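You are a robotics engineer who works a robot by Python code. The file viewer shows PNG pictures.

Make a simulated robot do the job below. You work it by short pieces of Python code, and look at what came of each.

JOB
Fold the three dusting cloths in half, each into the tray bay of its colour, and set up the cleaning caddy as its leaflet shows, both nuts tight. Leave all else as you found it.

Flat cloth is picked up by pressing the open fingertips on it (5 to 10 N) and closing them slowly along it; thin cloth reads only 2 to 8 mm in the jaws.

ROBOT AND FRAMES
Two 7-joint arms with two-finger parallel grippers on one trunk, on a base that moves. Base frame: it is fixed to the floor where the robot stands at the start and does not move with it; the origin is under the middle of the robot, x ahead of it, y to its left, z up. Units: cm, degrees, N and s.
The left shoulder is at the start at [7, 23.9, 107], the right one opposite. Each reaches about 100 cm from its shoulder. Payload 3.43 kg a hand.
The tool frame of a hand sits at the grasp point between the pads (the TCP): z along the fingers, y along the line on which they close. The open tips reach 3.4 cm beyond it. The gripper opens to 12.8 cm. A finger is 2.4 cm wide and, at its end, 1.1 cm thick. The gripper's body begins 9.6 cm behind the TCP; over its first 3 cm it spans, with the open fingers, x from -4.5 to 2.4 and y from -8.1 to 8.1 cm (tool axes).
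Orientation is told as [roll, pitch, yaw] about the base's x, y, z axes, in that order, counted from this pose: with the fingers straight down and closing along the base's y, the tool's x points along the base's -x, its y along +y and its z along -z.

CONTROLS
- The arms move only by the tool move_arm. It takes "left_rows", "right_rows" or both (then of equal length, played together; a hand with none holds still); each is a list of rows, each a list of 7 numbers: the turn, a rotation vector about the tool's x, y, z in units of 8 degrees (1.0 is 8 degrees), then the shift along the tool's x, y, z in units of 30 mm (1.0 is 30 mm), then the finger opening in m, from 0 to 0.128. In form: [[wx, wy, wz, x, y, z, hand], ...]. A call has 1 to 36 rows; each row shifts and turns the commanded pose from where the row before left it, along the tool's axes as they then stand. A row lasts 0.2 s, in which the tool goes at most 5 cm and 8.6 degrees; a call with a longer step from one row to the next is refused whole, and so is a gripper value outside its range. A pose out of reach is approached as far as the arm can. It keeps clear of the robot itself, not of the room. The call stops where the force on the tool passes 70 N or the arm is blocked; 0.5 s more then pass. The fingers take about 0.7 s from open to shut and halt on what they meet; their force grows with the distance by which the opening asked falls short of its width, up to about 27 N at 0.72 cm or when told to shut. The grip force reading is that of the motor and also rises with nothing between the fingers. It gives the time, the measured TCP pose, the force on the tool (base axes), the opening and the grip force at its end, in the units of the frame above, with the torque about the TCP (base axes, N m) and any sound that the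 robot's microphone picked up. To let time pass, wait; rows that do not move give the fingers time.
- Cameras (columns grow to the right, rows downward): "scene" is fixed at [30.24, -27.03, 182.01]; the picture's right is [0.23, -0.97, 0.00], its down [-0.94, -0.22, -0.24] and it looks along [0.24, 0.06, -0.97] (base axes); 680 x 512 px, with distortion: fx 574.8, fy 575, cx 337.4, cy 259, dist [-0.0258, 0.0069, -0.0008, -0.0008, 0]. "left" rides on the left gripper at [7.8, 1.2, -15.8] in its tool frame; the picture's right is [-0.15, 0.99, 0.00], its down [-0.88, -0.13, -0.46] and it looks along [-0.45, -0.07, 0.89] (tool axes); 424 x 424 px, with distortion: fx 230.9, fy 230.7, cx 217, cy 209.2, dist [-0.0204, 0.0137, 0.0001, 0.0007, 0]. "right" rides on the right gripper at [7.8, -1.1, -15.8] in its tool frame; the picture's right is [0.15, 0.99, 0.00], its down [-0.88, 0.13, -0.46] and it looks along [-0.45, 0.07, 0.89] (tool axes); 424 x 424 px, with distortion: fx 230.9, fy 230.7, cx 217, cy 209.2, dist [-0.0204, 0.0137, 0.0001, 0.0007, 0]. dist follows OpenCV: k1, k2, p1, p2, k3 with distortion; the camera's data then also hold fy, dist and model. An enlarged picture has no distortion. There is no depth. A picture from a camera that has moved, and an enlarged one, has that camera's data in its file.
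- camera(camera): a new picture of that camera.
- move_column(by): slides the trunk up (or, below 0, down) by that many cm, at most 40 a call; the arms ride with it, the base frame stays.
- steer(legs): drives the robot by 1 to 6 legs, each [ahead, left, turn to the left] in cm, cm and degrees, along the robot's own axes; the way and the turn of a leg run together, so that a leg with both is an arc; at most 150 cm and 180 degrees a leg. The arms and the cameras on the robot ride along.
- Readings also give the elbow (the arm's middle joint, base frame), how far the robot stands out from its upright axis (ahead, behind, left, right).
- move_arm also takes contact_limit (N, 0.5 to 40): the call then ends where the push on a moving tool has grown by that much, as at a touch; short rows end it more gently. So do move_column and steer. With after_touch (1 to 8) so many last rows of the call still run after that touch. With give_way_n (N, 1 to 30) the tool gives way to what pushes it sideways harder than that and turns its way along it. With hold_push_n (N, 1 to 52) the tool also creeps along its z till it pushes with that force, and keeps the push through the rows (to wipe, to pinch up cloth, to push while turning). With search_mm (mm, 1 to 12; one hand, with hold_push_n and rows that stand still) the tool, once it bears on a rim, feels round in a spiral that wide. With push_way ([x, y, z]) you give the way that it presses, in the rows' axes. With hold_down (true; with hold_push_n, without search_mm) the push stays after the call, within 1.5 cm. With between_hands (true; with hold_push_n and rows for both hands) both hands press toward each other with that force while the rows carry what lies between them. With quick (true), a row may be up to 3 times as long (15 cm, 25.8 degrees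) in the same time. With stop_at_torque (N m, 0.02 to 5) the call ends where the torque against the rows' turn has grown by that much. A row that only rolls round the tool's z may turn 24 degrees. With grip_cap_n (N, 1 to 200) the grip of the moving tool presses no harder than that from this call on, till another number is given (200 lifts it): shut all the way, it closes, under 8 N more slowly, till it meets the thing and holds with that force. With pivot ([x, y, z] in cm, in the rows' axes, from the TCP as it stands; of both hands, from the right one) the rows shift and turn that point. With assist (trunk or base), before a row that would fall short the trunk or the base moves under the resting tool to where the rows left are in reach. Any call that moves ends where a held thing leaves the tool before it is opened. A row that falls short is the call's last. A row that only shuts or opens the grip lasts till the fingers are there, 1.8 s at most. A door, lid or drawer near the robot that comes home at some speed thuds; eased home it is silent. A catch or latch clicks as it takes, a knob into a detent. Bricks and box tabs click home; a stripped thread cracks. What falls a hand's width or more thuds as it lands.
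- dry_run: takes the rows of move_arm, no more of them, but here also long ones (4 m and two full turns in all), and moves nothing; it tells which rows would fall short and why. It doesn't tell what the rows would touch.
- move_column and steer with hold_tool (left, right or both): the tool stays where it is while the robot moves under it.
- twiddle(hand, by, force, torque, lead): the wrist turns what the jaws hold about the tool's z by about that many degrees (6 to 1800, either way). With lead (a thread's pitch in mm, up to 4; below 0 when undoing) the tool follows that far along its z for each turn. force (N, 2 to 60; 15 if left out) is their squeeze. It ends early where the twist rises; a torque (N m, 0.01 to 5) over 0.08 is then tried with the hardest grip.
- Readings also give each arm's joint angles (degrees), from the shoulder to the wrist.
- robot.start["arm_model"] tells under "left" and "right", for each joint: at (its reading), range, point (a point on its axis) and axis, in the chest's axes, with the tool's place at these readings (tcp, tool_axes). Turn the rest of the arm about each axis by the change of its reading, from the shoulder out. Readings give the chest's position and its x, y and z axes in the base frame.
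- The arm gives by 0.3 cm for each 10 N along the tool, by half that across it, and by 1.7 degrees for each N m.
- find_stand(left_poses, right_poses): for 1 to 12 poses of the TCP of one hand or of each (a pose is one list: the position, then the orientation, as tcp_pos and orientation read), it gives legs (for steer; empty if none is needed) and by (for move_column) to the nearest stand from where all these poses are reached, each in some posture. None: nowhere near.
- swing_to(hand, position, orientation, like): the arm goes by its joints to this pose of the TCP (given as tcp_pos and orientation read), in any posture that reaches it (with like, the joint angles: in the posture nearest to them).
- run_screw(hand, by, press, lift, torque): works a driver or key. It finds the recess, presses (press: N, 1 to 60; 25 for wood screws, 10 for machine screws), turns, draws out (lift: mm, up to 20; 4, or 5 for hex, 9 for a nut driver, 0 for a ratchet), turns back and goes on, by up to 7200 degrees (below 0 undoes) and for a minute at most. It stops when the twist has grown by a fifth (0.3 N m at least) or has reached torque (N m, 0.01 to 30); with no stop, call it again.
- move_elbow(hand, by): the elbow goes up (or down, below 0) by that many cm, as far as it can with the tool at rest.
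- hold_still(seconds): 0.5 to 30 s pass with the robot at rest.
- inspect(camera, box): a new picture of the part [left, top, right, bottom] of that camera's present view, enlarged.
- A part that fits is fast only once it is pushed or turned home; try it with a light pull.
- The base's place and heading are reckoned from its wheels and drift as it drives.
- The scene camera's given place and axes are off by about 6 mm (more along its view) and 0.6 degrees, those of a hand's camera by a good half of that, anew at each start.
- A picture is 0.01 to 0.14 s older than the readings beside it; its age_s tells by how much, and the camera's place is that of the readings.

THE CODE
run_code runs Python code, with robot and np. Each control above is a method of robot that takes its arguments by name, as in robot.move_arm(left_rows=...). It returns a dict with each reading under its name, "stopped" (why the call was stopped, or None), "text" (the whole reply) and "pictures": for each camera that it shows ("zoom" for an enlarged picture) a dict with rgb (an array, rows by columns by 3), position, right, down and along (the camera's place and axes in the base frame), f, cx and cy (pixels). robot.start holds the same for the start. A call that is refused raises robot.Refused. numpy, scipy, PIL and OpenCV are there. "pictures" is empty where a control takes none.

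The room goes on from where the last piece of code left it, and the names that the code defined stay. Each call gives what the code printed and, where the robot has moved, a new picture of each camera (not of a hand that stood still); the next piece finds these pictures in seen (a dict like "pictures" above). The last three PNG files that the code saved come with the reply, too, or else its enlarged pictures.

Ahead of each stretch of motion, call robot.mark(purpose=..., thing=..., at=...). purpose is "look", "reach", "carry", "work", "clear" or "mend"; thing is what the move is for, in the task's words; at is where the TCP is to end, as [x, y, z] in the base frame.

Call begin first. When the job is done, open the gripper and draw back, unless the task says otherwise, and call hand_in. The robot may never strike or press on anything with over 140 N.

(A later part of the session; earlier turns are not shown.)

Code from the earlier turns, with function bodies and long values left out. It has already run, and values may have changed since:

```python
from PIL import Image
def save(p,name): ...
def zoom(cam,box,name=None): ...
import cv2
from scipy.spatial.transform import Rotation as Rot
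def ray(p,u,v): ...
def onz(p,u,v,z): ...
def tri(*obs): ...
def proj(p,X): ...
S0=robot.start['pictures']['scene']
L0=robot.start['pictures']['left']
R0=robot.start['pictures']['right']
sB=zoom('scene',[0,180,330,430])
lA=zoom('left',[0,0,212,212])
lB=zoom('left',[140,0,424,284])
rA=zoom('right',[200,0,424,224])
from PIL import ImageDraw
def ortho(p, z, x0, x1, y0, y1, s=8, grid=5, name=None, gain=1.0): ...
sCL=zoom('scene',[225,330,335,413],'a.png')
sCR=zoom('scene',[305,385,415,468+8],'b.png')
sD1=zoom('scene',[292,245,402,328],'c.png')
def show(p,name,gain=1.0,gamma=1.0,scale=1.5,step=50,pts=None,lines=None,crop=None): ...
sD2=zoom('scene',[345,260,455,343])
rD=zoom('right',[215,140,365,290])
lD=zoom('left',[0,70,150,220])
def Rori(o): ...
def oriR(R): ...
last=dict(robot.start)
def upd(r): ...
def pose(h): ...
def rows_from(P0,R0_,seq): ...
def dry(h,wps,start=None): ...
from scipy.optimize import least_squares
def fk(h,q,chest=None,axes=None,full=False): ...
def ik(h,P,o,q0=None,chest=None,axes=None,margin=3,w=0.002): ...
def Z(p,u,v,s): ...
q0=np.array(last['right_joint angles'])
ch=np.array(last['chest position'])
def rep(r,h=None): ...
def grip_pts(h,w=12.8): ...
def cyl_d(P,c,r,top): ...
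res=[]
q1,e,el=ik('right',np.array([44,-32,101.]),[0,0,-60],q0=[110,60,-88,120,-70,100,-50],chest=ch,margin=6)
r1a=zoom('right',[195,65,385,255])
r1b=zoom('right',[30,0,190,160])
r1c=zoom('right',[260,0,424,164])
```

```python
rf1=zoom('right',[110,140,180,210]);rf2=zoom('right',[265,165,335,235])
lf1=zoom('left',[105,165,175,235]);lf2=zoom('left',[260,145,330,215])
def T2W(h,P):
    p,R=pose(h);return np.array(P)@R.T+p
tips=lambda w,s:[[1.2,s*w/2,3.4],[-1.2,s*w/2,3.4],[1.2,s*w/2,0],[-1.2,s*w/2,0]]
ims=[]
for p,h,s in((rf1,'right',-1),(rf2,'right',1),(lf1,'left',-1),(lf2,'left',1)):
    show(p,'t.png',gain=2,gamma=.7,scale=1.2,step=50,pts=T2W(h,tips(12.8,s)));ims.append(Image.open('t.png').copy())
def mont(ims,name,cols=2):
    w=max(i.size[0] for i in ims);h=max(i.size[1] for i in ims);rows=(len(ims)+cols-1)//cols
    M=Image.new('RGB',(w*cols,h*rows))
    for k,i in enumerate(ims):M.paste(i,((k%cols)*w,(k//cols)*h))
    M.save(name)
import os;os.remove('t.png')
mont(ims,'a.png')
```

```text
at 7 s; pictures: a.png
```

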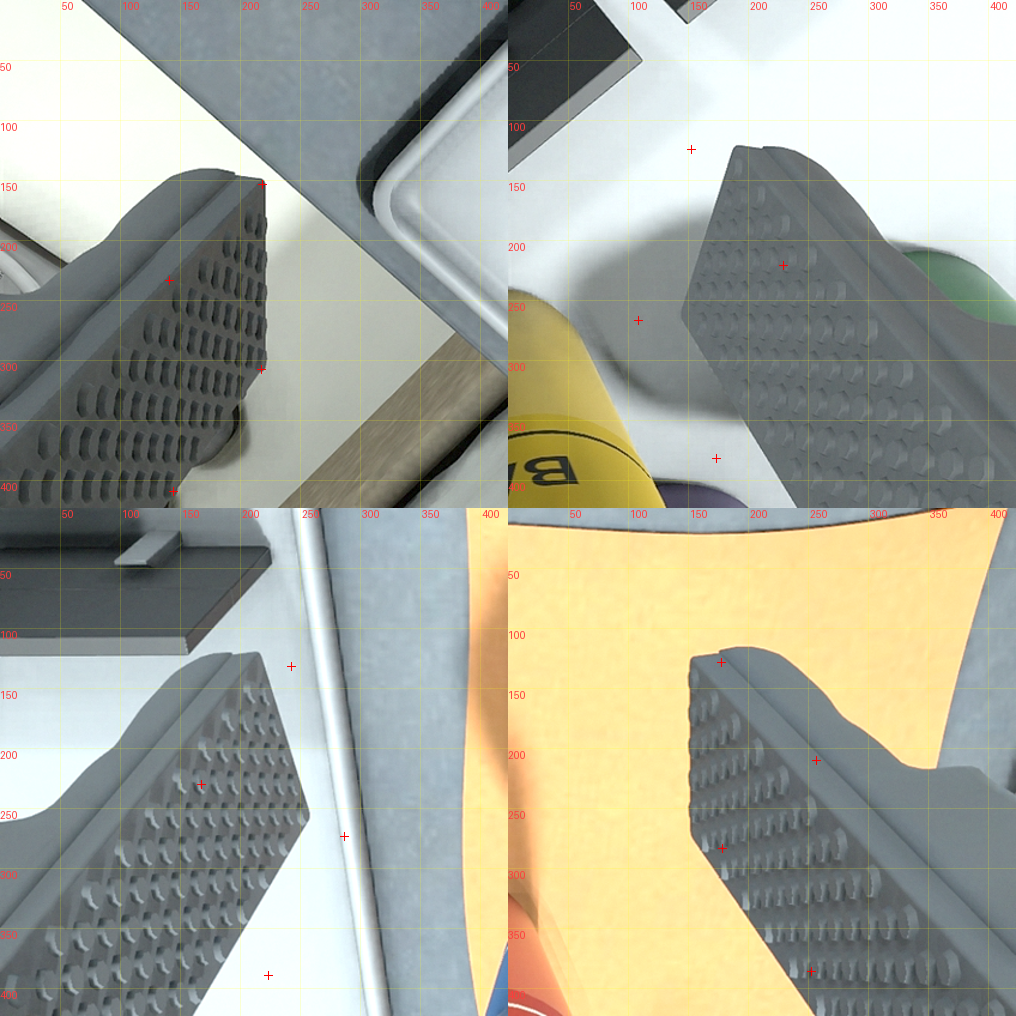

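```python
CAL={'scene':np.zeros(6),'left':np.zeros(6),'right':np.zeros(6)}
def camof(p):
    if np.allclose(p['position'],S0['position'],atol=0.02):return 'scene'
    return p['cam']
for p in(lA,lB,lD,lf1,lf2,L0):p['cam']='left'
for p in(rA,rD,r1a,r1b,r1c,rf1,rf2,R0):p['cam']='right'
def zoom(cam,box,name=None):
    r=robot.inspect(camera=cam,box=[int(round(b)) for b in box]); p=r['pictures']['zoom'];p['cam']=cam
    if cam!='scene':p['tool']=pose(cam)
    if name: save(p,name)
    return p
def shot(cam):
    p=robot.camera(camera=cam)['pictures'][cam];p['cam']=cam
    if cam!='scene':p['tool']=pose(cam)
    return p
def C(p,cal=None):
    if p.get('fixed'):return p
    c=(cal or CAL)[camof(p)];M=np.c_[p['right'],p['down'],p['along']]
    U,_,Vt=np.linalg.svd(M);M=U@Vt
    N=M@Rot.from_rotvec(c[3:],degrees=True).as_matrix()
    q=dict(p);q.update(position=p['position']+M@c[:3],right=N[:,0],down=N[:,1],along=N[:,2],fixed=True);return q
OBS=[]
def ob(n,*o):
    for x in o:OBS.append((n,)+tuple(x))
ob('ALf',(sD1,46,34),Z(lD,738,649,2),Z(r1a,806,141,2),Z(r1c,599,499,2))
ob('ALn',(sD1,43,41),Z(lD,738,637,2),Z(r1a,799,132,2),Z(r1c,591,490,2))
ob('ALb',(sD1,55,95),Z(lD,801,567,2),Z(r1a,690,131,2))
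ob('ARn',(sD1,464,195),Z(lD,230,640,2),Z(r1a,416,454,2))
ob('ARf',(sD1,467,187),Z(lD,231,652,2),Z(r1a,422,461,2))
ob('BLn',(sD1,498,208),Z(lD,188,640,2),Z(rD,446,441,2),Z(r1a,387,477,2))
ob('BLf',(sD1,501,200),Z(lD,189,652,2),Z(rD,445,453,2),Z(r1a,392,484,2))
ob('BRn',(sD2,599,273),Z(rD,79,351,2),Z(r1a,96,717,2))
ob('BRf',(sD2,602,263),Z(rD,77,362,2),Z(r1a,101,724,2))
ob('BRb',(sD2,566,307),Z(rD,72,283,2),Z(r1a,95,642,2))
ob('LLb',(sD1,116,260),Z(lD,652,426,2),Z(rD,706,338,2),Z(r1a,523,114,2))
ob('LRb',(sD2,407,393),Z(rD,204,203,2),Z(r1a,87,517,2))
ob('blue1',(sB,536,231),(lB,41,172),Z(r1c,463,61,2))
ob('blue2',(sB,286,132),(lB,295,176))
ob('or1',(sB,557,191),(lB,41,212),Z(r1c,526,211,2))
ob('yel1',(sB,236,119),(lB,342,169))
ob('nut1',(sB,458,136),(lB,136.5,229))
ob('cFR',(sCR,490,52),Z(r1b,586,647,2))
ob('cNR',(sCR,282,489),Z(r1b,73,50,2))
ob('postR',(sCR,478,328),(rA,343,20))
FOB=[]
pl=(np.array(robot.start['left_tcp_pos']),Rori(robot.start['left_orientation']))
for p,T,s,n,f in((rf1,pose('right'),-1,(219,149),(221.5,310.5)),(rf2,pose('right'),1,(189,121.5),(144,261)),(lf1,pose('left'),-1,(216.5,120.5),(258,257)),(lf2,pose('left'),1,(151.5,124),(151.5,271.5))):
    FOB+=[(p,T,s,1,12.8,*n),(p,T,s,-1,12.8,*f)]
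PT={}
def BA(verbose=True):
    names=sorted({o[0] for o in OBS});X0=[]
    for n in names:X0+=list(PT[n] if n in PT else tri(*[(C(o[1]),o[2],o[3]) for o in OBS if o[0]==n])[0])
    x0=np.r_[CAL['scene'],CAL['left'],CAL['right'],1.18,3.4,0,X0]
    sig=np.r_[[.4,.4,.8,.4,.4,.4],[.25,.25,.5,.25,.25,.25]*2]
    def f(x):
        cal={'scene':x[:6],'left':x[6:12],'right':x[12:18]};cache={}
        def cc(p):
            if id(p) not in cache:cache[id(p)]=C(p,cal)
            return cache[id(p)]
        r=[x[:18]/sig,[(x[18]-1.18)/.05,(x[19]-3.4)/.05,x[20]/.05]]
        for n,p,u,v in OBS:
            i=21+3*names.index(n);X=x[i:i+3];d=np.linalg.norm(X-p['position']);s=np.hypot(0.8,0.02*p['f']/d)
            r.append((proj(cc(p),X)-[u,v])/s)
        for p,(P,R),s,sx,w,u,v in FOB:
            r.append((proj(cc(p),P+R@[sx*x[18],s*(w/2+x[20]),x[19]])-[u,v])/2.5)
        return np.concatenate(r)
    s=least_squares(f,x0,loss='soft_l1',f_scale=1.5);x=s.x
    CAL.update(scene=x[:6],left=x[6:12],right=x[12:18])
    cov=np.linalg.inv(s.jac.T@s.jac);sd=np.sqrt(np.diag(cov))
    for i,n in enumerate(names):PT[n]=x[21+3*i:24+3*i]
    print(CAL,x[18:21],'sd',sd[:18])
    res=s.fun[21:21+2*len(OBS)].reshape(-1,2)
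    if verbose:
        for i,n in enumerate(names):print(n,PT[n],sd[21+3*i:24+3*i],[round(float(np.linalg.norm(res[k])),1) for k,o in enumerate(OBS) if o[0]==n])
        print('fing',s.fun[21+2*len(OBS):])
BA()
```

```text
{'scene': array([ 0.08,  0.15, -0.11,  0.41,  0.22,  0.36]), 'left': array([ 0.24,  0.11,  0.2 , -0.14,  0.47, -0.35]), 'right': array([-0.2 , -0.12,  0.94, -0.26, -0.23,  0.29])} [ 1.14  3.39 -0.06] sd [0.28 0.29 0.27 0.17 0.16 0.11 0.11 0.08 0.16 0.2  0.27 0.1  0.05 0.05 0.15 0.13 0.11 0.11]
ALb [ 54.09 -15.07  79.98] [0.06 0.06 0.19] [0.4, 0.1, 0.6]
ALf [ 54.4  -15.08  85.68] [0.06 0.05 0.17] [0.2, 0.2, 0.4, 0.2]
ALn [ 54.16 -15.03  85.55] [0.06 0.05 0.17] [1.8, 0.7, 1.1, 0.2]
ARf [ 52.74 -27.55  85.65] [0.05 0.05 0.17] [0.6, 0.2, 1.0]
ARn [ 52.5  -27.52  85.55] [0.05 0.05 0.17] [0.3, 0.8, 0.7]
BLf [ 52.59 -28.57  85.64] [0.05 0.04 0.16] [0.5, 0.4, 0.3, 1.0]
BLn [ 52.35 -28.55  85.51] [0.05 0.04 0.17] [1.0, 0.4, 2.5, 0.7]
BRb [ 50.62 -41.    79.98] [0.06 0.05 0.24] [0.6, 0.8, 1.1]
BRf [ 50.89 -40.98  85.77] [0.05 0.04 0.19] [0.4, 0.9, 0.2]
BRn [ 50.64 -40.98  85.55] [0.05 0.04 0.18] [0.3, 0.3, 0.4]
LLb [ 49.65 -17.99  79.85] [0.05 0.06 0.18] [0.3, 1.2, 0.7, 0.1]
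LRb [ 47.12 -36.99  79.99] [0.05 0.04 0.22] [0.1, 0.0, 0.2]
blue1 [46.67 -9.23 79.45] [0.07 0.08 0.2 ] [1.4, 0.6, 1.0]
blue2 [49.87 14.11 82.56] [0.37 0.89 2.  ] [1.5, 1.3]
cFR [ 33.91 -34.82  85.89] [0.06 0.06 0.22] [0.6, 0.9]
cNR [ 20.83 -31.46  86.01] [0.09 0.06 0.15] [1.2, 1.2]
nut1 [53.02 -0.58 81.53] [0.16 0.12 0.57] [0.2, 0.2]
or1 [ 50.4  -10.11  79.54] [0.07 0.08 0.21] [1.6, 0.3, 0.5]
postR [ 26.9  -34.61 101.2 ] [0.08 0.07 0.15] [0.3, 0.3]
yel1 [50.4  19.92 79.96] [0.24 0.59 1.15] [0.6, 0.7]
fing [ 0.75  0.42 -0.23 -2.51  0.21 -0.49  0.11  0.71 -0.52 -0.13  0.02  0.29 -0.05 -0.44  0.26  0.15]
at 7 s; pictures: none, as the robot has not moved
```

```python
from scipy.spatial.transform import Slerp
def dense(start,wps,blend=4.0):
    # wps: (pos, ori(euler) or matrix, grip[, blend]) ; returns dense arrays
    P=[np.array(start[0],float)];Q=[start[1]];G=[start[2]];B=[0]
    for w in wps:
        P.append(np.array(w[0],float));o=np.array(w[1],float);Q.append(o if o.ndim==2 else Rori(o));G.append(G[-1] if w[2] is None else w[2]);B.append(w[3] if len(w)>3 else blend)
    n=len(P);ts=[];Ps=[]
    L=[max(np.linalg.norm(P[i+1]-P[i]),1e-6) for i in range(n-1)]
    lin=lambda t:(lambda i:P[i]+(P[i+1]-P[i])*(t-i))(min(int(t),n-2))
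    ts=np.linspace(0,n-1,(n-1)*100+1);Ps=np.array([lin(t) for t in ts])
    for i in range(1,n-1):
        if B[i]<=0:continue
        a=min(B[i]/L[i-1],.5 if i>1 else .9);b=min(B[i]/L[i],.5 if i<n-2 else .9)
        A_,C_=lin(i-a),lin(i+b);m=(ts>=i-a)&(ts<=i+b);t=ts[m]
        u=np.where(t<i,.5*(t-(i-a))/a,.5+.5*(t-i)/b)[:,None]
        Ps[m]=(1-u)**2*A_+2*u*(1-u)*P[i]+u**2*C_
    Rs=Slerp(np.arange(n),Rot.from_matrix(Q))(ts);Gs=np.interp(ts,np.arange(n),G)
    return Ps,Rs,Gs
def plan(start,wps,v=4.2,w=7.8,blend=4.0,n=None,ease=(1.2,1.5)):
    Ps,Rs,Gs=dense(start,wps,blend)
    ds=np.maximum.reduce([np.linalg.norm(np.diff(Ps,axis=0),axis=1)/v,np.degrees((Rs[:-1].inv()*Rs[1:]).magnitude())/w,abs(np.diff(Gs))/3.5])+1e-9
    s=np.r_[0,np.cumsum(ds)];N=max(1,int(np.ceil(s[-1]+(ease[0]+ease[1])/2)))
    if n is None:n=N
    t=np.linspace(0,n,2001);vel=np.minimum(1,np.minimum((t+1e-6)/max(ease[0],1e-6),(n-t+1e-6)/max(ease[1],1e-6)))
    cs=np.r_[0,np.cumsum((vel[1:]+vel[:-1])/2)];cs=cs/cs[-1]*s[-1]
    sk=np.interp(np.arange(1,n+1),t,cs);idx=np.interp(sk,s,np.arange(len(s)))
    sl=Slerp(np.arange(len(s)),Rs)(np.clip(idx,0,len(s)-1)).as_matrix()
    return [(np.array([np.interp(i,np.arange(len(s)),Ps[:,k]) for k in range(3)]),sl[j],float(np.interp(i,np.arange(len(s)),Gs))) for j,i in enumerate(idx)]
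GR={'left':12.8,'right':12.8}
def st(h): return (*pose(h),GR[h])
def go(h,wps,v=4.2,w=7.8,blend=4.0,check=True,tail=0,ease=(1.2,1.5),quiet=False,**kw):
    seq=plan(st(h),wps,v,w,blend,ease=ease);seq+= [seq[-1]]*tail
    rows=rows_from(*pose(h),seq)
    assert len(rows)<=36,len(rows)
    if check:
        d=robot.dry_run(**{h+'_rows':rows})
        if 'every row' not in d['text']: print('DRY:',d['text']);return None
    r=robot.move_arm(**{h+'_rows':rows},**kw);GR[h]=seq[-1][2]
    if quiet: upd(r)
    else:
        rep(r,h);print(' err',np.array(last[h+'_tcp_pos'])-seq[-1][0],'rows',len(rows))
    return r
robot.mark(purpose='reach',thing='long divider',at=[48.5,-27.5,86.2])
r=go('right',[([48.53,-27.51,92.0],[0,0,-97.6],2.4)])
```

```text
stopped=None t=8.6
 right pos [48.54, -27.66, 92.02] ori [-0.5, 0.0, -97.8] F [0.3, 0.9, -0.3] T [-0.01, -0.02, 0.0] w 2.38 gf 0.1
   q [102.4, 55.8, -90.2, 124.1, -78.4, 94.4, -13.3] elbow [33.44, -57.65, 112.74]
 right joints allow a turn about the tool's z of: [190.0, -160.0]
 trunk travel left (down, up): [-55.0, 39.0]
 robot x, y, heading: [-0.06, 0.05, 0.0]
 chest position: [0.48, -0.13, 106.91]
 err [ 0.01 -0.15  0.02] rows 7
at 9 s; pictures: scene, right
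```

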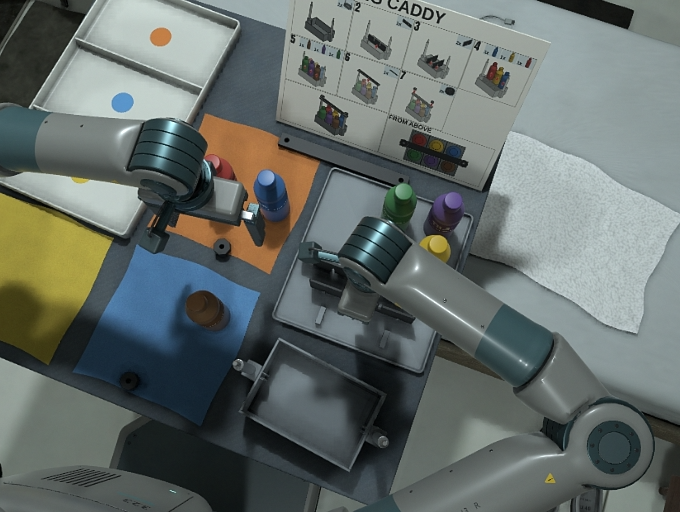

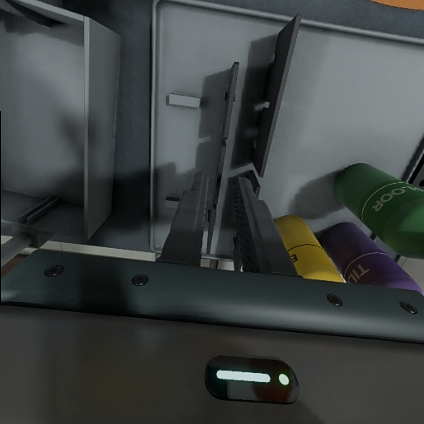

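```python
r2a=zoom('right',[160,0,350,190]);r2b=zoom('right',[0,0,140,140]);r2c=zoom('right',[0,130,140,270]);r2d=zoom('right',[170,150,290,270])
allp=np.array(list(PT.values()))
show(C(r2a),'a.png',gain=2,gamma=0.7,scale=2,step=0,pts=allp)
ims=[]
def tile(p,**k):
    show(p,'/tmp/t.png',**k);return Image.open('/tmp/t.png').copy()
mont([tile(C(r2b),gain=2,gamma=.7,scale=1.5,step=0,pts=allp),tile(C(r2c),gain=2,gamma=.7,scale=1.5,step=0,pts=allp)],'b.png')
show(C(r2d),'c.png',gain=2,gamma=0.7,scale=2,step=0,pts=np.vstack([allp,T2W('right',[[a*1.14,s*1.13,3.39] for a in(-1,1) for s in(-1,1)])]))
```

```text
at 9 s; pictures: t.png, b.png, c.png
```

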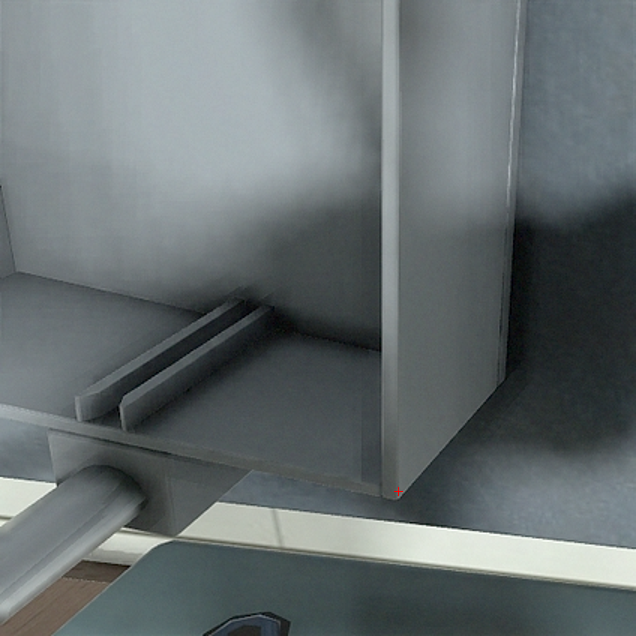

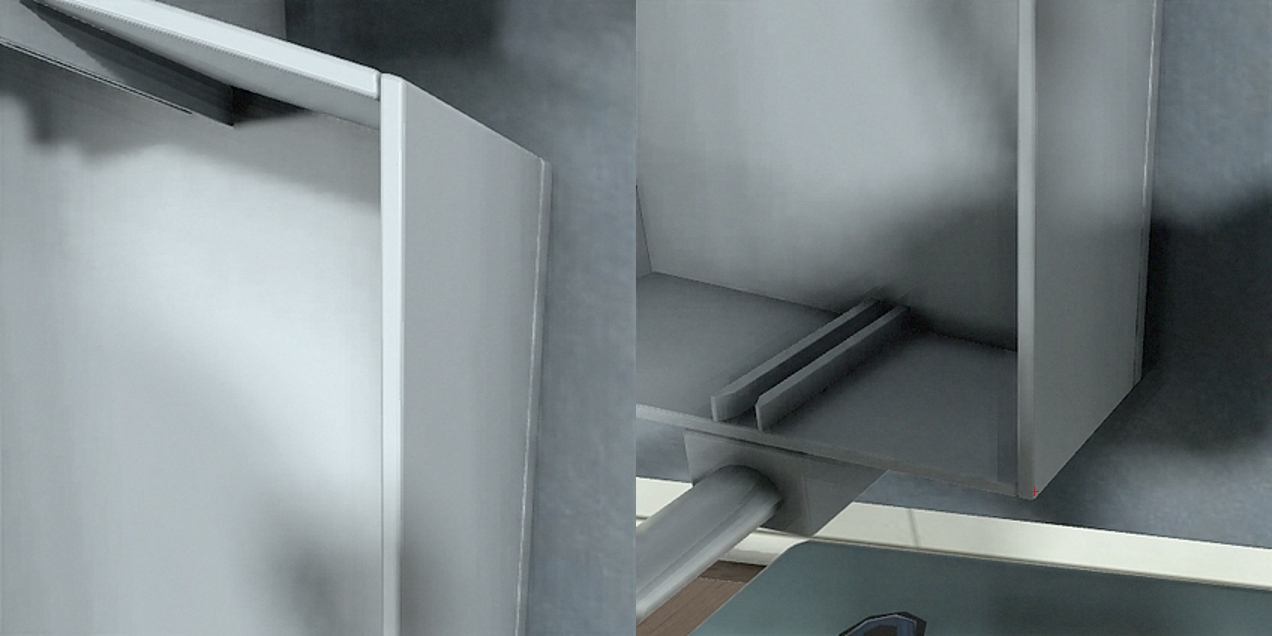

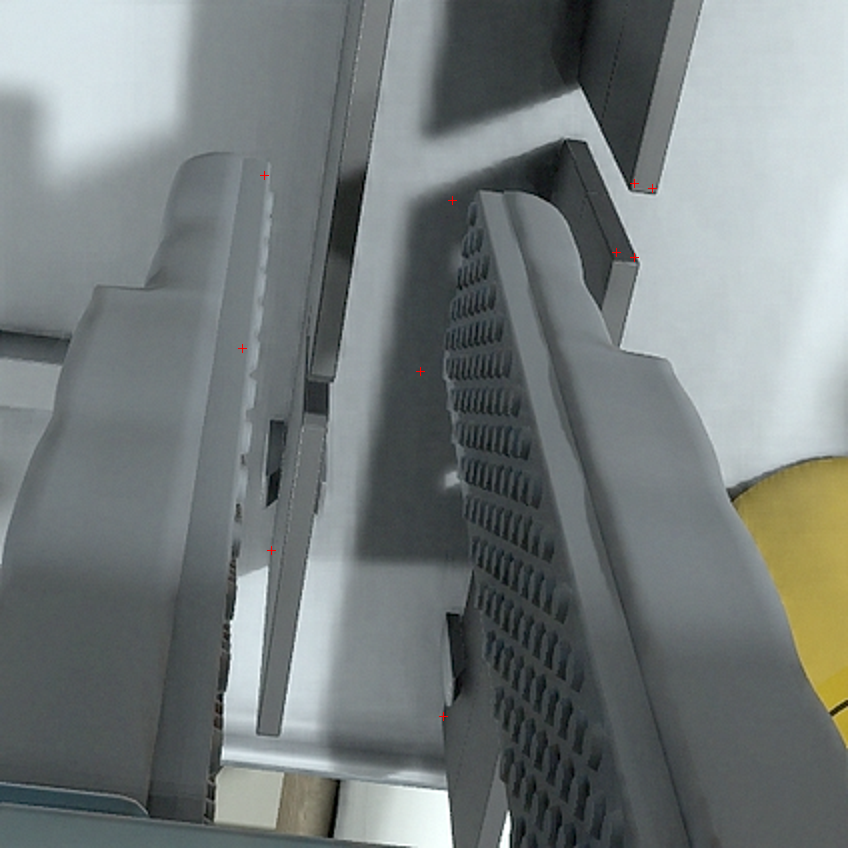

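```python
import io
def show(p,name=None,gain=1.0,gamma=1.0,scale=1.5,step=0,pts=None,lines=None,crop=None):
    p=C(p)
    im=np.clip((p['rgb'].astype(float)/255*gain),0,1)**gamma
    I=Image.fromarray((im*255).astype(np.uint8));x0,y0=0,0
    if crop: I=I.crop(crop);x0,y0=crop[:2]
    W,H=I.size
    I=I.resize((int(round(W*scale)),int(round(H*scale))),Image.BICUBIC);d=ImageDraw.Draw(I,'RGBA')
    f=lambda u,v:((u-x0+.5)*scale-.5,(v-y0+.5)*scale-.5)
    if step:
        for u in range((x0//step+1)*step,x0+W,step):
            a=f(u,0)[0];d.line([(a,0),(a,H*scale)],fill=(255,255,0,45));d.text((a+2,0),str(u),fill=(255,60,60,255))
        for v in range((y0//step+1)*step,y0+H,step):
            a=f(0,v)[1];d.line([(0,a),(W*scale,a)],fill=(255,255,0,45));d.text((0,a+1),str(v),fill=(255,60,60,255))
    if pts is not None:
        for X in np.atleast_2d(pts):
            if (X-p['position'])@p['along']<1:continue
            a,b=f(*proj(p,X));a=round(a);b=round(b);d.line([(a-4,b),(a+4,b)],fill=(255,0,0,255));d.line([(a,b-4),(a,b+4)],fill=(255,0,0,255))
    if lines is not None:
        for L in lines:
            L=np.array(L,float)
            if ((L-p['position'])@p['along']).min()<1:continue
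            d.line([tuple(np.round(f(u,v))) for u,v in proj(p,L)],fill=(0,255,0,170))
    if name:I.save(name)
    return I
show(r2a,'a.png',gain=2,gamma=0.7,scale=2,pts=allp)
```

```text
at 9 s; pictures: a.png
```

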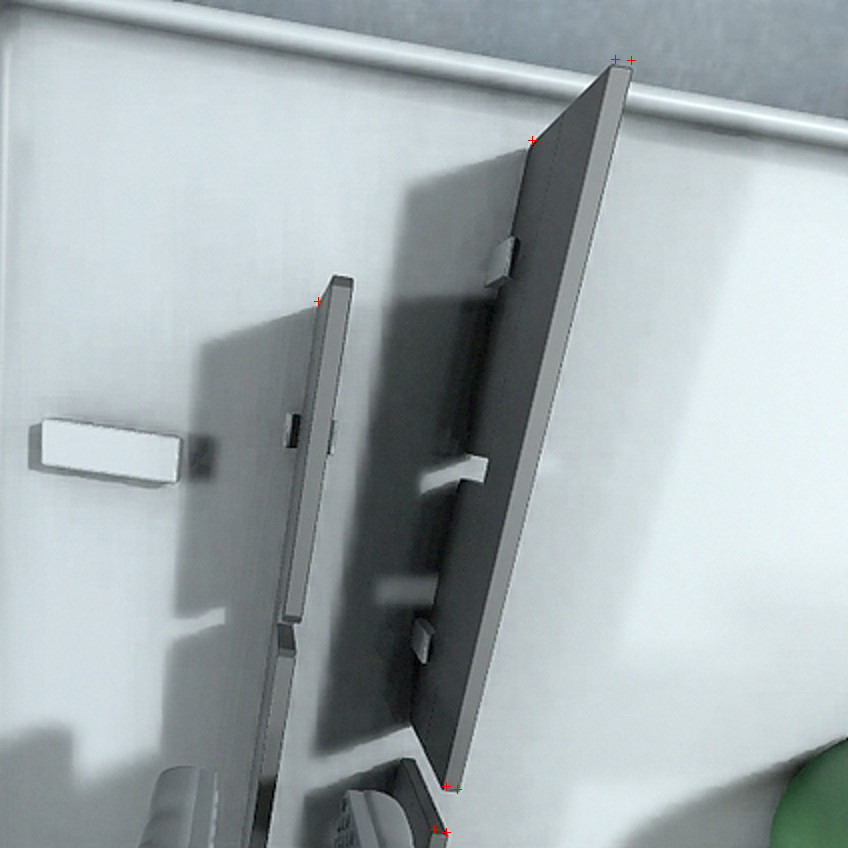

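```python
ob('ALn',Z(r2a,610,66,2));ob('ALf',Z(r2a,633,69,2));ob('ALb',Z(r2a,531,143,2));ob('LLb',Z(r2a,318,305,2))
ob('ARn',Z(r2d,632,191,2));ob('ARf',Z(r2d,656,194,2));ob('BLn',Z(r2d,613,260,2));ob('BLf',Z(r2d,638,263,2))
ob('cFL',(sCL,333,45),Z(r2b,405,77,1.5));ob('cFR',Z(r2c,400,498,1.5))
ob('ribRn',(sCR,343,254),Z(r2c,78,396,1.5),Z(r1b,365,320,2))
T=pose('right')
FOB+=[(r2d,T,-1,1,2.38,*Z(0,266,160,2)[1:]),(r2d,T,1,1,2.38,*Z(0,481,191,2)[1:])]
BA()
```

```text
{'scene': array([-0.03,  0.17, -0.39,  0.44,  0.29,  0.27]), 'left': array([ 0.27,  0.09, -0.01, -0.23,  0.39, -0.45]), 'right': array([-0.24, -0.18,  0.72, -0.52, -0.23,  0.27])} [1.16 3.4  0.01] sd [0.26 0.27 0.21 0.15 0.15 0.1  0.08 0.08 0.12 0.2  0.18 0.09 0.05 0.05 0.11 0.1  0.1  0.1 ]
ALb [ 54.04 -15.1   80.18] [0.05 0.04 0.15] [0.3, 0.1, 0.8, 0.3]
ALf [ 54.37 -15.1   85.86] [0.04 0.04 0.13] [0.6, 0.2, 0.8, 0.9, 1.8]
ALn [ 54.08 -15.06  85.76] [0.05 0.04 0.13] [3.1, 0.1, 0.9, 0.5, 1.6]
ARf [ 52.73 -27.56  85.88] [0.03 0.04 0.12] [1.1, 0.5, 0.6, 1.1]
ARn [ 52.46 -27.54  85.79] [0.03 0.04 0.12] [0.7, 0.6, 0.9, 0.6]
BLf [ 52.57 -28.59  85.88] [0.03 0.03 0.11] [0.9, 0.3, 0.3, 0.7, 1.1]
BLn [ 52.3  -28.57  85.75] [0.03 0.04 0.11] [1.5, 0.1, 1.5, 0.6, 1.0]
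BRb [ 50.6  -41.03  80.29] [0.06 0.05 0.24] [0.7, 1.3, 1.6]
BRf [ 50.88 -41.01  86.  ] [0.05 0.04 0.18] [0.4, 1.4, 0.6]
BRn [ 50.63 -41.01  85.79] [0.05 0.04 0.17] [0.4, 0.7, 0.6]
LLb [ 49.62 -18.03  80.08] [0.04 0.04 0.13] [0.6, 1.0, 0.5, 0.3, 0.4]
LRb [ 47.1  -37.02  80.27] [0.05 0.04 0.2 ] [0.1, 0.7, 0.5]
blue1 [46.63 -9.27 79.6 ] [0.06 0.07 0.18] [1.5, 0.7, 1.1]
blue2 [49.84 14.21 82.48] [0.37 0.89 2.01] [1.4, 1.3]
cFL [ 38.95 -15.31  86.02] [0.05 0.05 0.11] [0.8, 0.5]
cFR [ 33.89 -34.87  86.17] [0.05 0.05 0.12] [1.0, 0.9, 1.7]
cNR [ 20.77 -31.5   86.11] [0.07 0.07 0.13] [2.1, 1.8]
nut1 [52.95 -0.6  81.74] [0.15 0.11 0.55] [0.2, 0.3]
or1 [ 50.36 -10.14  79.69] [0.07 0.06 0.18] [1.6, 0.3, 0.5]
postR [ 26.84 -34.65 101.34] [0.06 0.06 0.13] [0.5, 0.5]
ribRn [ 27.38 -31.87  86.54] [0.06 0.05 0.1 ] [0.9, 1.1, 4.7]
yel1 [50.36 20.   79.92] [0.23 0.59 1.11] [0.7, 0.7]
fing [ 1.64 -0.04  0.68 -2.64  0.96 -0.89  0.6   0.56 -0.53 -0.66  0.09  0.13  0.07 -0.43  0.3   0.58 -0.77  2.53 -4.26  1.67]
at 9 s; pictures: none, as the robot has not moved
```

```python
for p,T_ in [(rf1,FOB[0][1]),(r2d,T),(R0,(np.array(robot.start['right_tcp_pos']),Rori(robot.start['right_orientation'])))]:
    P,R=T_;print(R.T@(p['position']-P),(R.T@p['right']).round(4)*100,(R.T@p['along']).round(4)*100,p['f'],p['cx'],p['cy'])
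r2e=zoom('right',[185,155,255,225])
show(r2e,'a.png',gain=2,gamma=.7,scale=2,pts=T2W('right',[[a*1.16,s*1.2,3.4] for a in(-1,1) for s in(-1,1)]))
Rn=shot('right')
mont([show(R0,gain=2,gamma=.7,scale=2.4,crop=(0,220,424,424)),show(Rn,gain=2,gamma=.7,scale=2.4,crop=(0,220,424,424))],'b.png',cols=1)
```

```text
[  7.63  -1.18 -15.95] [14.51 98.94 -0.01] [-44.88   6.59  89.12] 1386.3 646.3 418.7
[  7.83  -1.04 -15.89] [14.59 98.93 -0.05] [-45.11   6.7   88.98] 812.8 166.0 209.1
[  7.88  -1.26 -15.87] [14.69 98.91  0.2 ] [-45.18   6.52  88.97] 230.9 217.0 209.2
at 9 s; pictures: a.png, b.png
```

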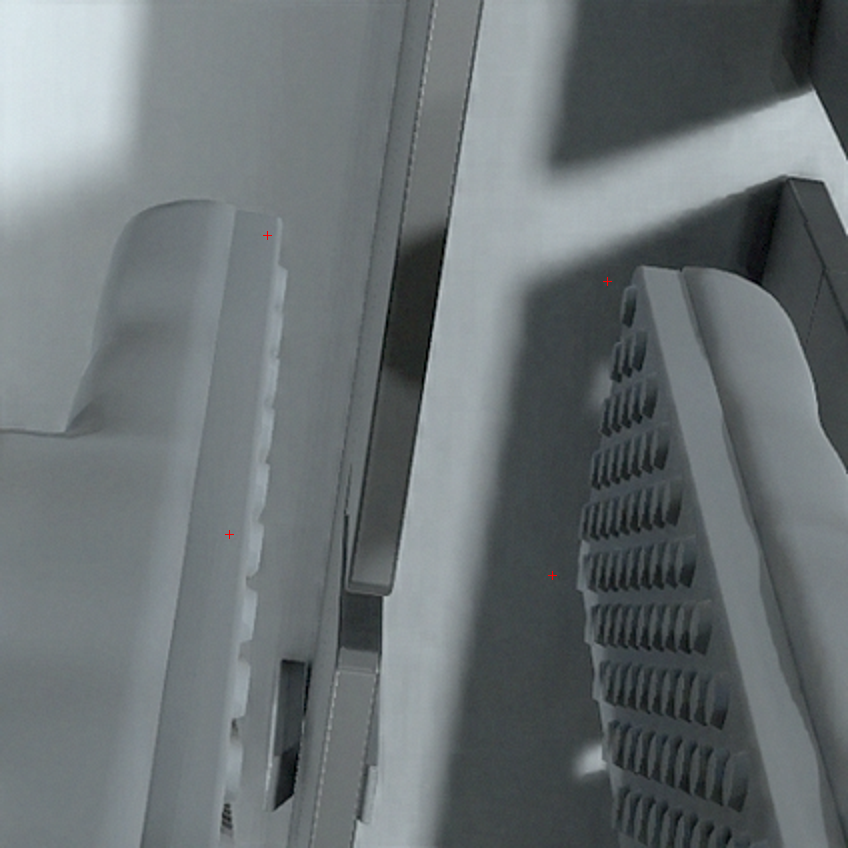

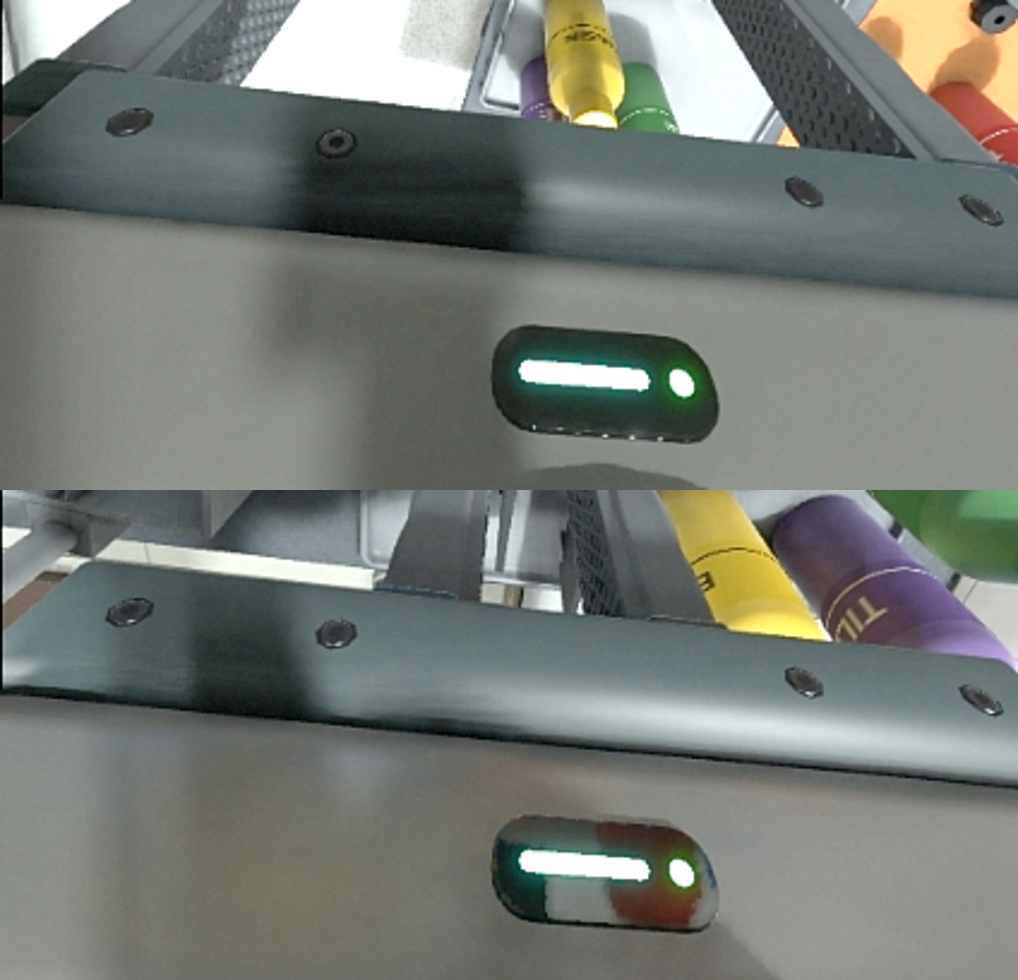

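```python
def nomT(h):
    s=1 if h=='left' else -1
    pos=np.array([7.8,s*1.15,-15.83]);rt=np.array([-s*0.146,0.9893,0]);al=np.array([-0.451,-s*0.0665,0.890]);al/=np.linalg.norm(al);rt-=al*(al@rt);rt/=np.linalg.norm(rt)
    return pos,np.c_[rt,np.cross(al,rt),al]
def camtool(p):
    pos,M=nomT(p['cam']);W=np.c_[p['right'],p['down'],p['along']];U,_,Vt=np.linalg.svd(W);R=U@Vt@M.T
    return p['position']-R@pos,R
FOB=[(f[0],camtool(f[0]))+tuple(f[2:]) for f in FOB]
FOB=FOB[:8]+[(r2e,camtool(r2e),-1,1,2.38,*Z(0,281,215,2)[1:]),(r2e,camtool(r2e),1,1,2.38,*Z(0,640,266,2)[1:])]
OBS=[o for o in OBS if o[0] not in('ribRn','blue2')]
BA()
for p in(R0,r1a,r2a,L0):
    P,R=camtool(p);print(P,oriR(R))
```

```text
{'scene': array([-0.01,  0.18, -0.42,  0.44,  0.29,  0.2 ]), 'left': array([ 0.22,  0.15, -0.19, -0.25,  0.36, -0.44]), 'right': array([-0.3 ,  0.01,  0.56, -0.38, -0.16,  0.21])} [1.17 3.4  0.06] sd [0.27 0.26 0.19 0.15 0.15 0.1  0.07 0.08 0.11 0.2  0.16 0.09 0.04 0.04 0.1  0.09 0.08 0.1 ]
ALb [ 53.98 -15.13  80.47] [0.04 0.04 0.14] [0.3, 0.3, 0.6, 0.4]
ALf [ 54.31 -15.14  86.13] [0.04 0.04 0.12] [0.4, 0.1, 0.7, 0.9, 1.9]
ALn [ 54.03 -15.1   86.02] [0.04 0.04 0.12] [2.8, 0.2, 0.9, 0.7, 1.9]
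ARf [ 52.68 -27.58  86.14] [0.03 0.04 0.11] [0.9, 0.6, 0.6, 1.0]
ARn [ 52.41 -27.56  86.05] [0.03 0.04 0.11] [0.8, 0.8, 0.8, 0.7]
BLf [ 52.53 -28.61  86.12] [0.03 0.03 0.11] [0.8, 0.5, 0.4, 0.7, 1.0]
BLn [ 52.26 -28.6   86.  ] [0.03 0.03 0.11] [1.8, 0.1, 1.7, 0.7, 1.0]
BRb [ 50.61 -41.04  80.46] [0.06 0.05 0.23] [0.5, 1.2, 1.4]
BRf [ 50.88 -41.02  86.21] [0.05 0.04 0.18] [0.5, 1.5, 0.4]
BRn [ 50.63 -41.01  85.99] [0.05 0.04 0.17] [0.4, 0.8, 0.4]
LLb [ 49.58 -18.06  80.33] [0.04 0.04 0.13] [0.4, 1.1, 0.2, 0.2, 0.3]
LRb [ 47.1  -37.03  80.45] [0.05 0.04 0.2 ] [0.0, 0.6, 0.5]
blue1 [46.58 -9.31 79.9 ] [0.06 0.06 0.17] [1.4, 0.4, 0.9]
cFL [ 38.92 -15.38  86.31] [0.04 0.05 0.11] [0.6, 0.4]
cFR [ 33.9  -34.9   86.41] [0.04 0.05 0.11] [1.1, 0.5, 1.7]
cNR [ 20.82 -31.55  86.44] [0.07 0.07 0.13] [1.8, 1.7]
nut1 [52.91 -0.67 81.95] [0.14 0.1  0.54] [0.0, 0.0]
or1 [ 50.3  -10.18  80.  ] [0.06 0.06 0.18] [1.6, 0.1, 0.6]
postR [ 26.87 -34.68 101.55] [0.06 0.06 0.13] [0.5, 0.5]
yel1 [50.3  19.89 80.16] [0.22 0.58 1.09] [0.3, 0.3]
fing [ 0.86  0.07 -0.21 -2.7   0.59  0.01  0.18  1.21 -0.39 -0.82  0.09 -0.3   0.09 -0.15  0.19  0.5   0.74  0.57 -0.79 -0.  ]
[ 41.02 -44.16 107.31] [-0.01  0.05  0.05]
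[ 44.07 -32.05 101.08] [  0.19   0.05 -59.75]
[ 48.66 -27.65  92.08] [ -0.46  -0.01 -97.8 ]
[ 52.14  -3.07 100.06] [ 0.06  0.15 -0.  ]
at 9 s; pictures: none, as the robot has not moved
```

```python
def rect(p,z,c,yaw,a0,a1,b0,b1,s=40,gain=1.8,gamma=.75,grid=0.5,marks=None):
    # local frame: a (image right) = direction yaw-90 (i.e. -y for yaw 0), b (image up)= direction yaw
    p=C(p);eb=np.array([np.cos(np.radians(yaw)),np.sin(np.radians(yaw)),0]);ea=np.array([eb[1],-eb[0],0])
    W=int((a1-a0)*s);H=int((b1-b0)*s);vv,uu=np.mgrid[0:H,0:W]
    X=np.r_[c[:2],z]+(a0+uu.ravel()/s)[:,None]*ea+(b1-vv.ravel()/s)[:,None]*eb
    uv=proj(p,X).astype(np.float32)
    im=cv2.remap(p['rgb'],uv[:,0].reshape(H,W),uv[:,1].reshape(H,W),cv2.INTER_CUBIC)
    im=(np.clip(im/255.*gain,0,1)**gamma*255).astype(np.uint8);I=Image.fromarray(im);d=ImageDraw.Draw(I,'RGBA')
    if grid:
        for a in np.arange(np.ceil(a0/grid)*grid,a1,grid):
            u=round((a-a0)*s);d.line([(u,0),(u,H)],fill=(255,255,0,110 if abs(a)<1e-6 else 35));d.text((u+1,0),'%g'%round(a,2),fill=(255,50,50,255))
        for b in np.arange(np.ceil(b0/grid)*grid,b1,grid):
            v=round((b1-b)*s);d.line([(0,v),(W,v)],fill=(255,255,0,110 if abs(b)<1e-6 else 35));d.text((0,v+1),'%g'%round(b,2),fill=(255,50,50,255))
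    return I
cc=(PT['cFL']+PT['cNR'])/2;d=PT['cFL']-PT['cFR'];cyaw=np.degrees(np.arctan2(d[1],d[0]))-90
print(cc,cyaw,np.linalg.norm(d),np.linalg.norm(PT['cFR']-PT['cNR']))
mont([rect(sCL,86.4,cc,cyaw,-13,-6,-7.5,7.5,s=70,grid=1),rect(sCR,86.4,cc,cyaw,6,13,-7.5,7.5,s=70,grid=1)],'a.png')
mont([rect(sCL,86.4,cc,cyaw,-11,-8,-1.5,1.5,s=160),rect(sCR,86.4,cc,cyaw,8,11,-1.5,1.5,s=160),rect(r1b,86.4,cc,cyaw,8,11,-1.5,1.5,s=160),rect(r2c,86.4,cc,cyaw,8,11,-1.5,1.5,s=160)],'b.png')
```

```text
[ 29.87 -23.46  86.38] -14.418901745104492 20.155297639836938 13.505426515533237
at 9 s; pictures: a.png, b.png
```

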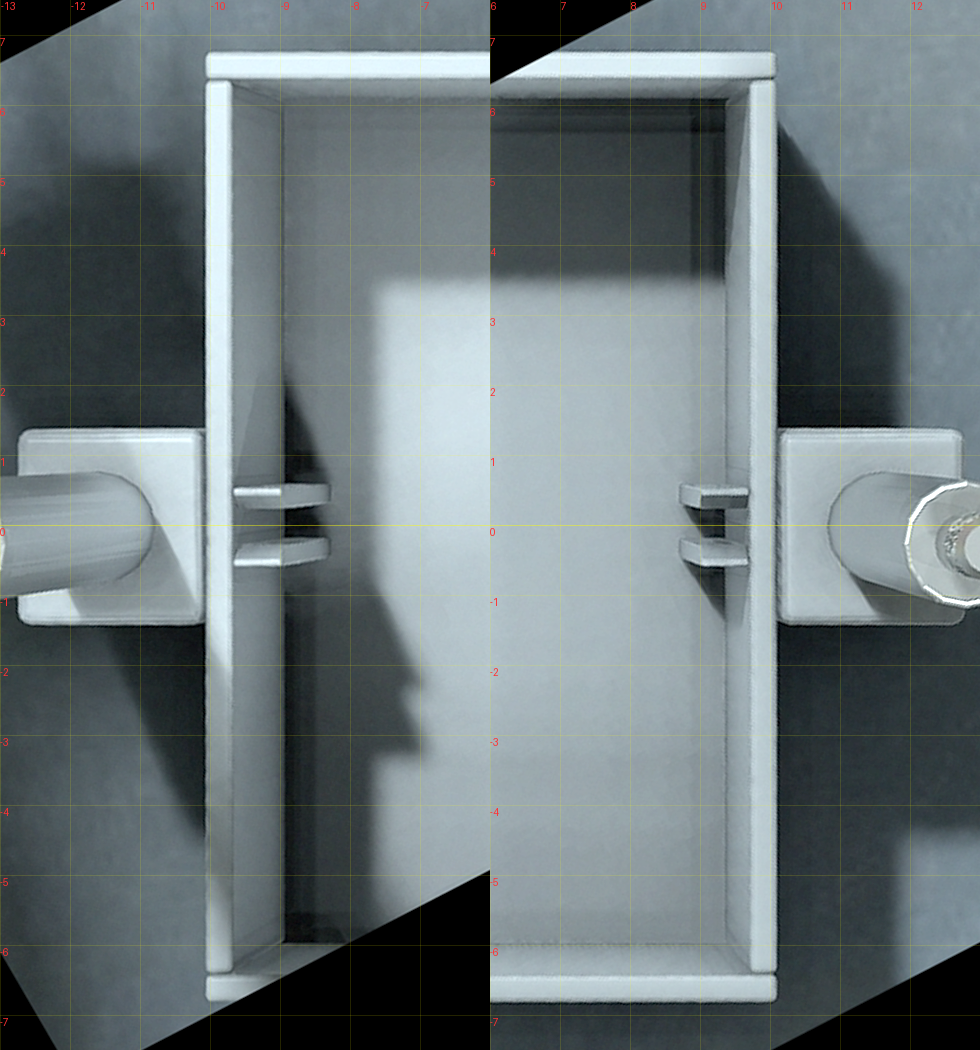

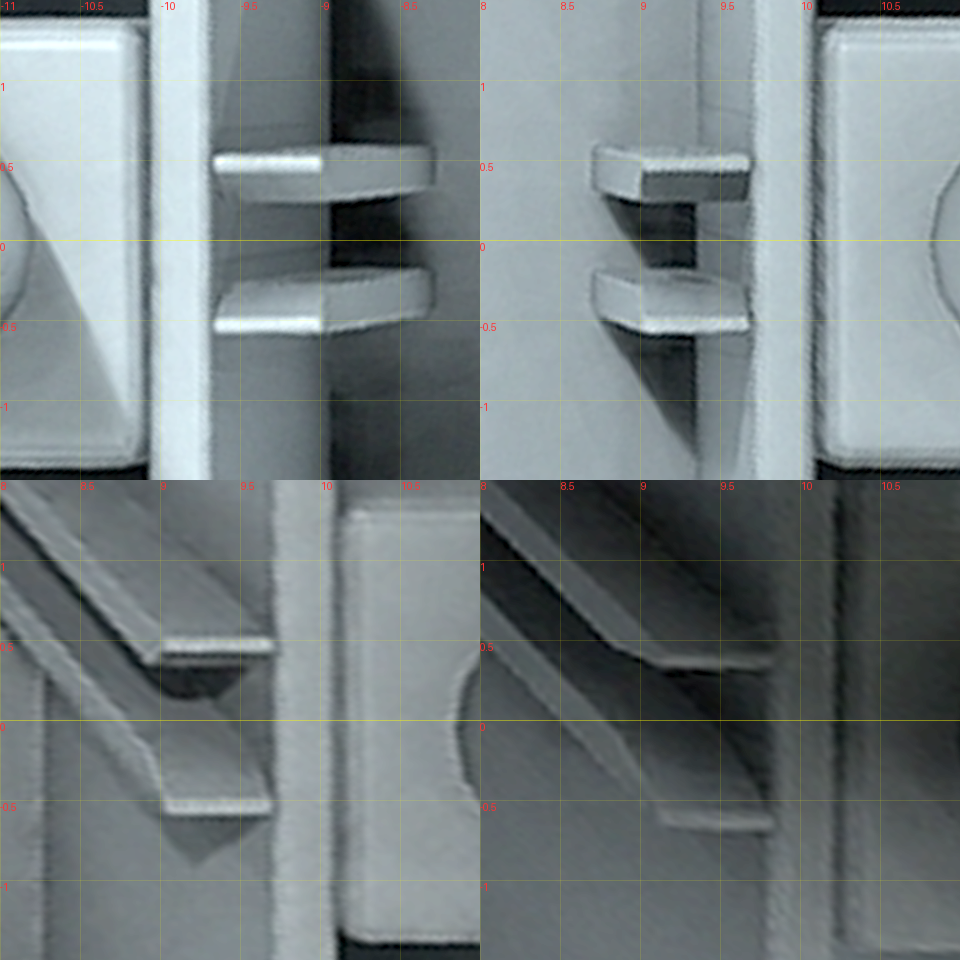

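```python
ld=np.array([48.49,-27.565]);dyaw=-7.55
mont([rect(sD1,86.1,ld,dyaw,-13.5,1,-1,5.5,s=70,grid=.5),rect(sD2,86.1,ld,dyaw,-1,13.5,-1,5.5,s=70,grid=.5)],'a.png',cols=1)
mont([rect(r1a,86.1,ld,dyaw,-13.5,1,-1,5.5,s=70,grid=.5),rect(r1a,86.1,ld,dyaw,-1,13.5,-1,5.5,s=70,grid=.5)],'b.png',cols=1)
mont([rect(r2a,86.1,ld,dyaw,-13.5,1,-1,5.5,s=70,grid=.5),rect(r2d,86.1,ld,dyaw,-1,13.5,-1,5.5,s=70,grid=.5)],'c.png',cols=1)
```

```text
at 9 s; pictures: a.png, b.png, c.png
```

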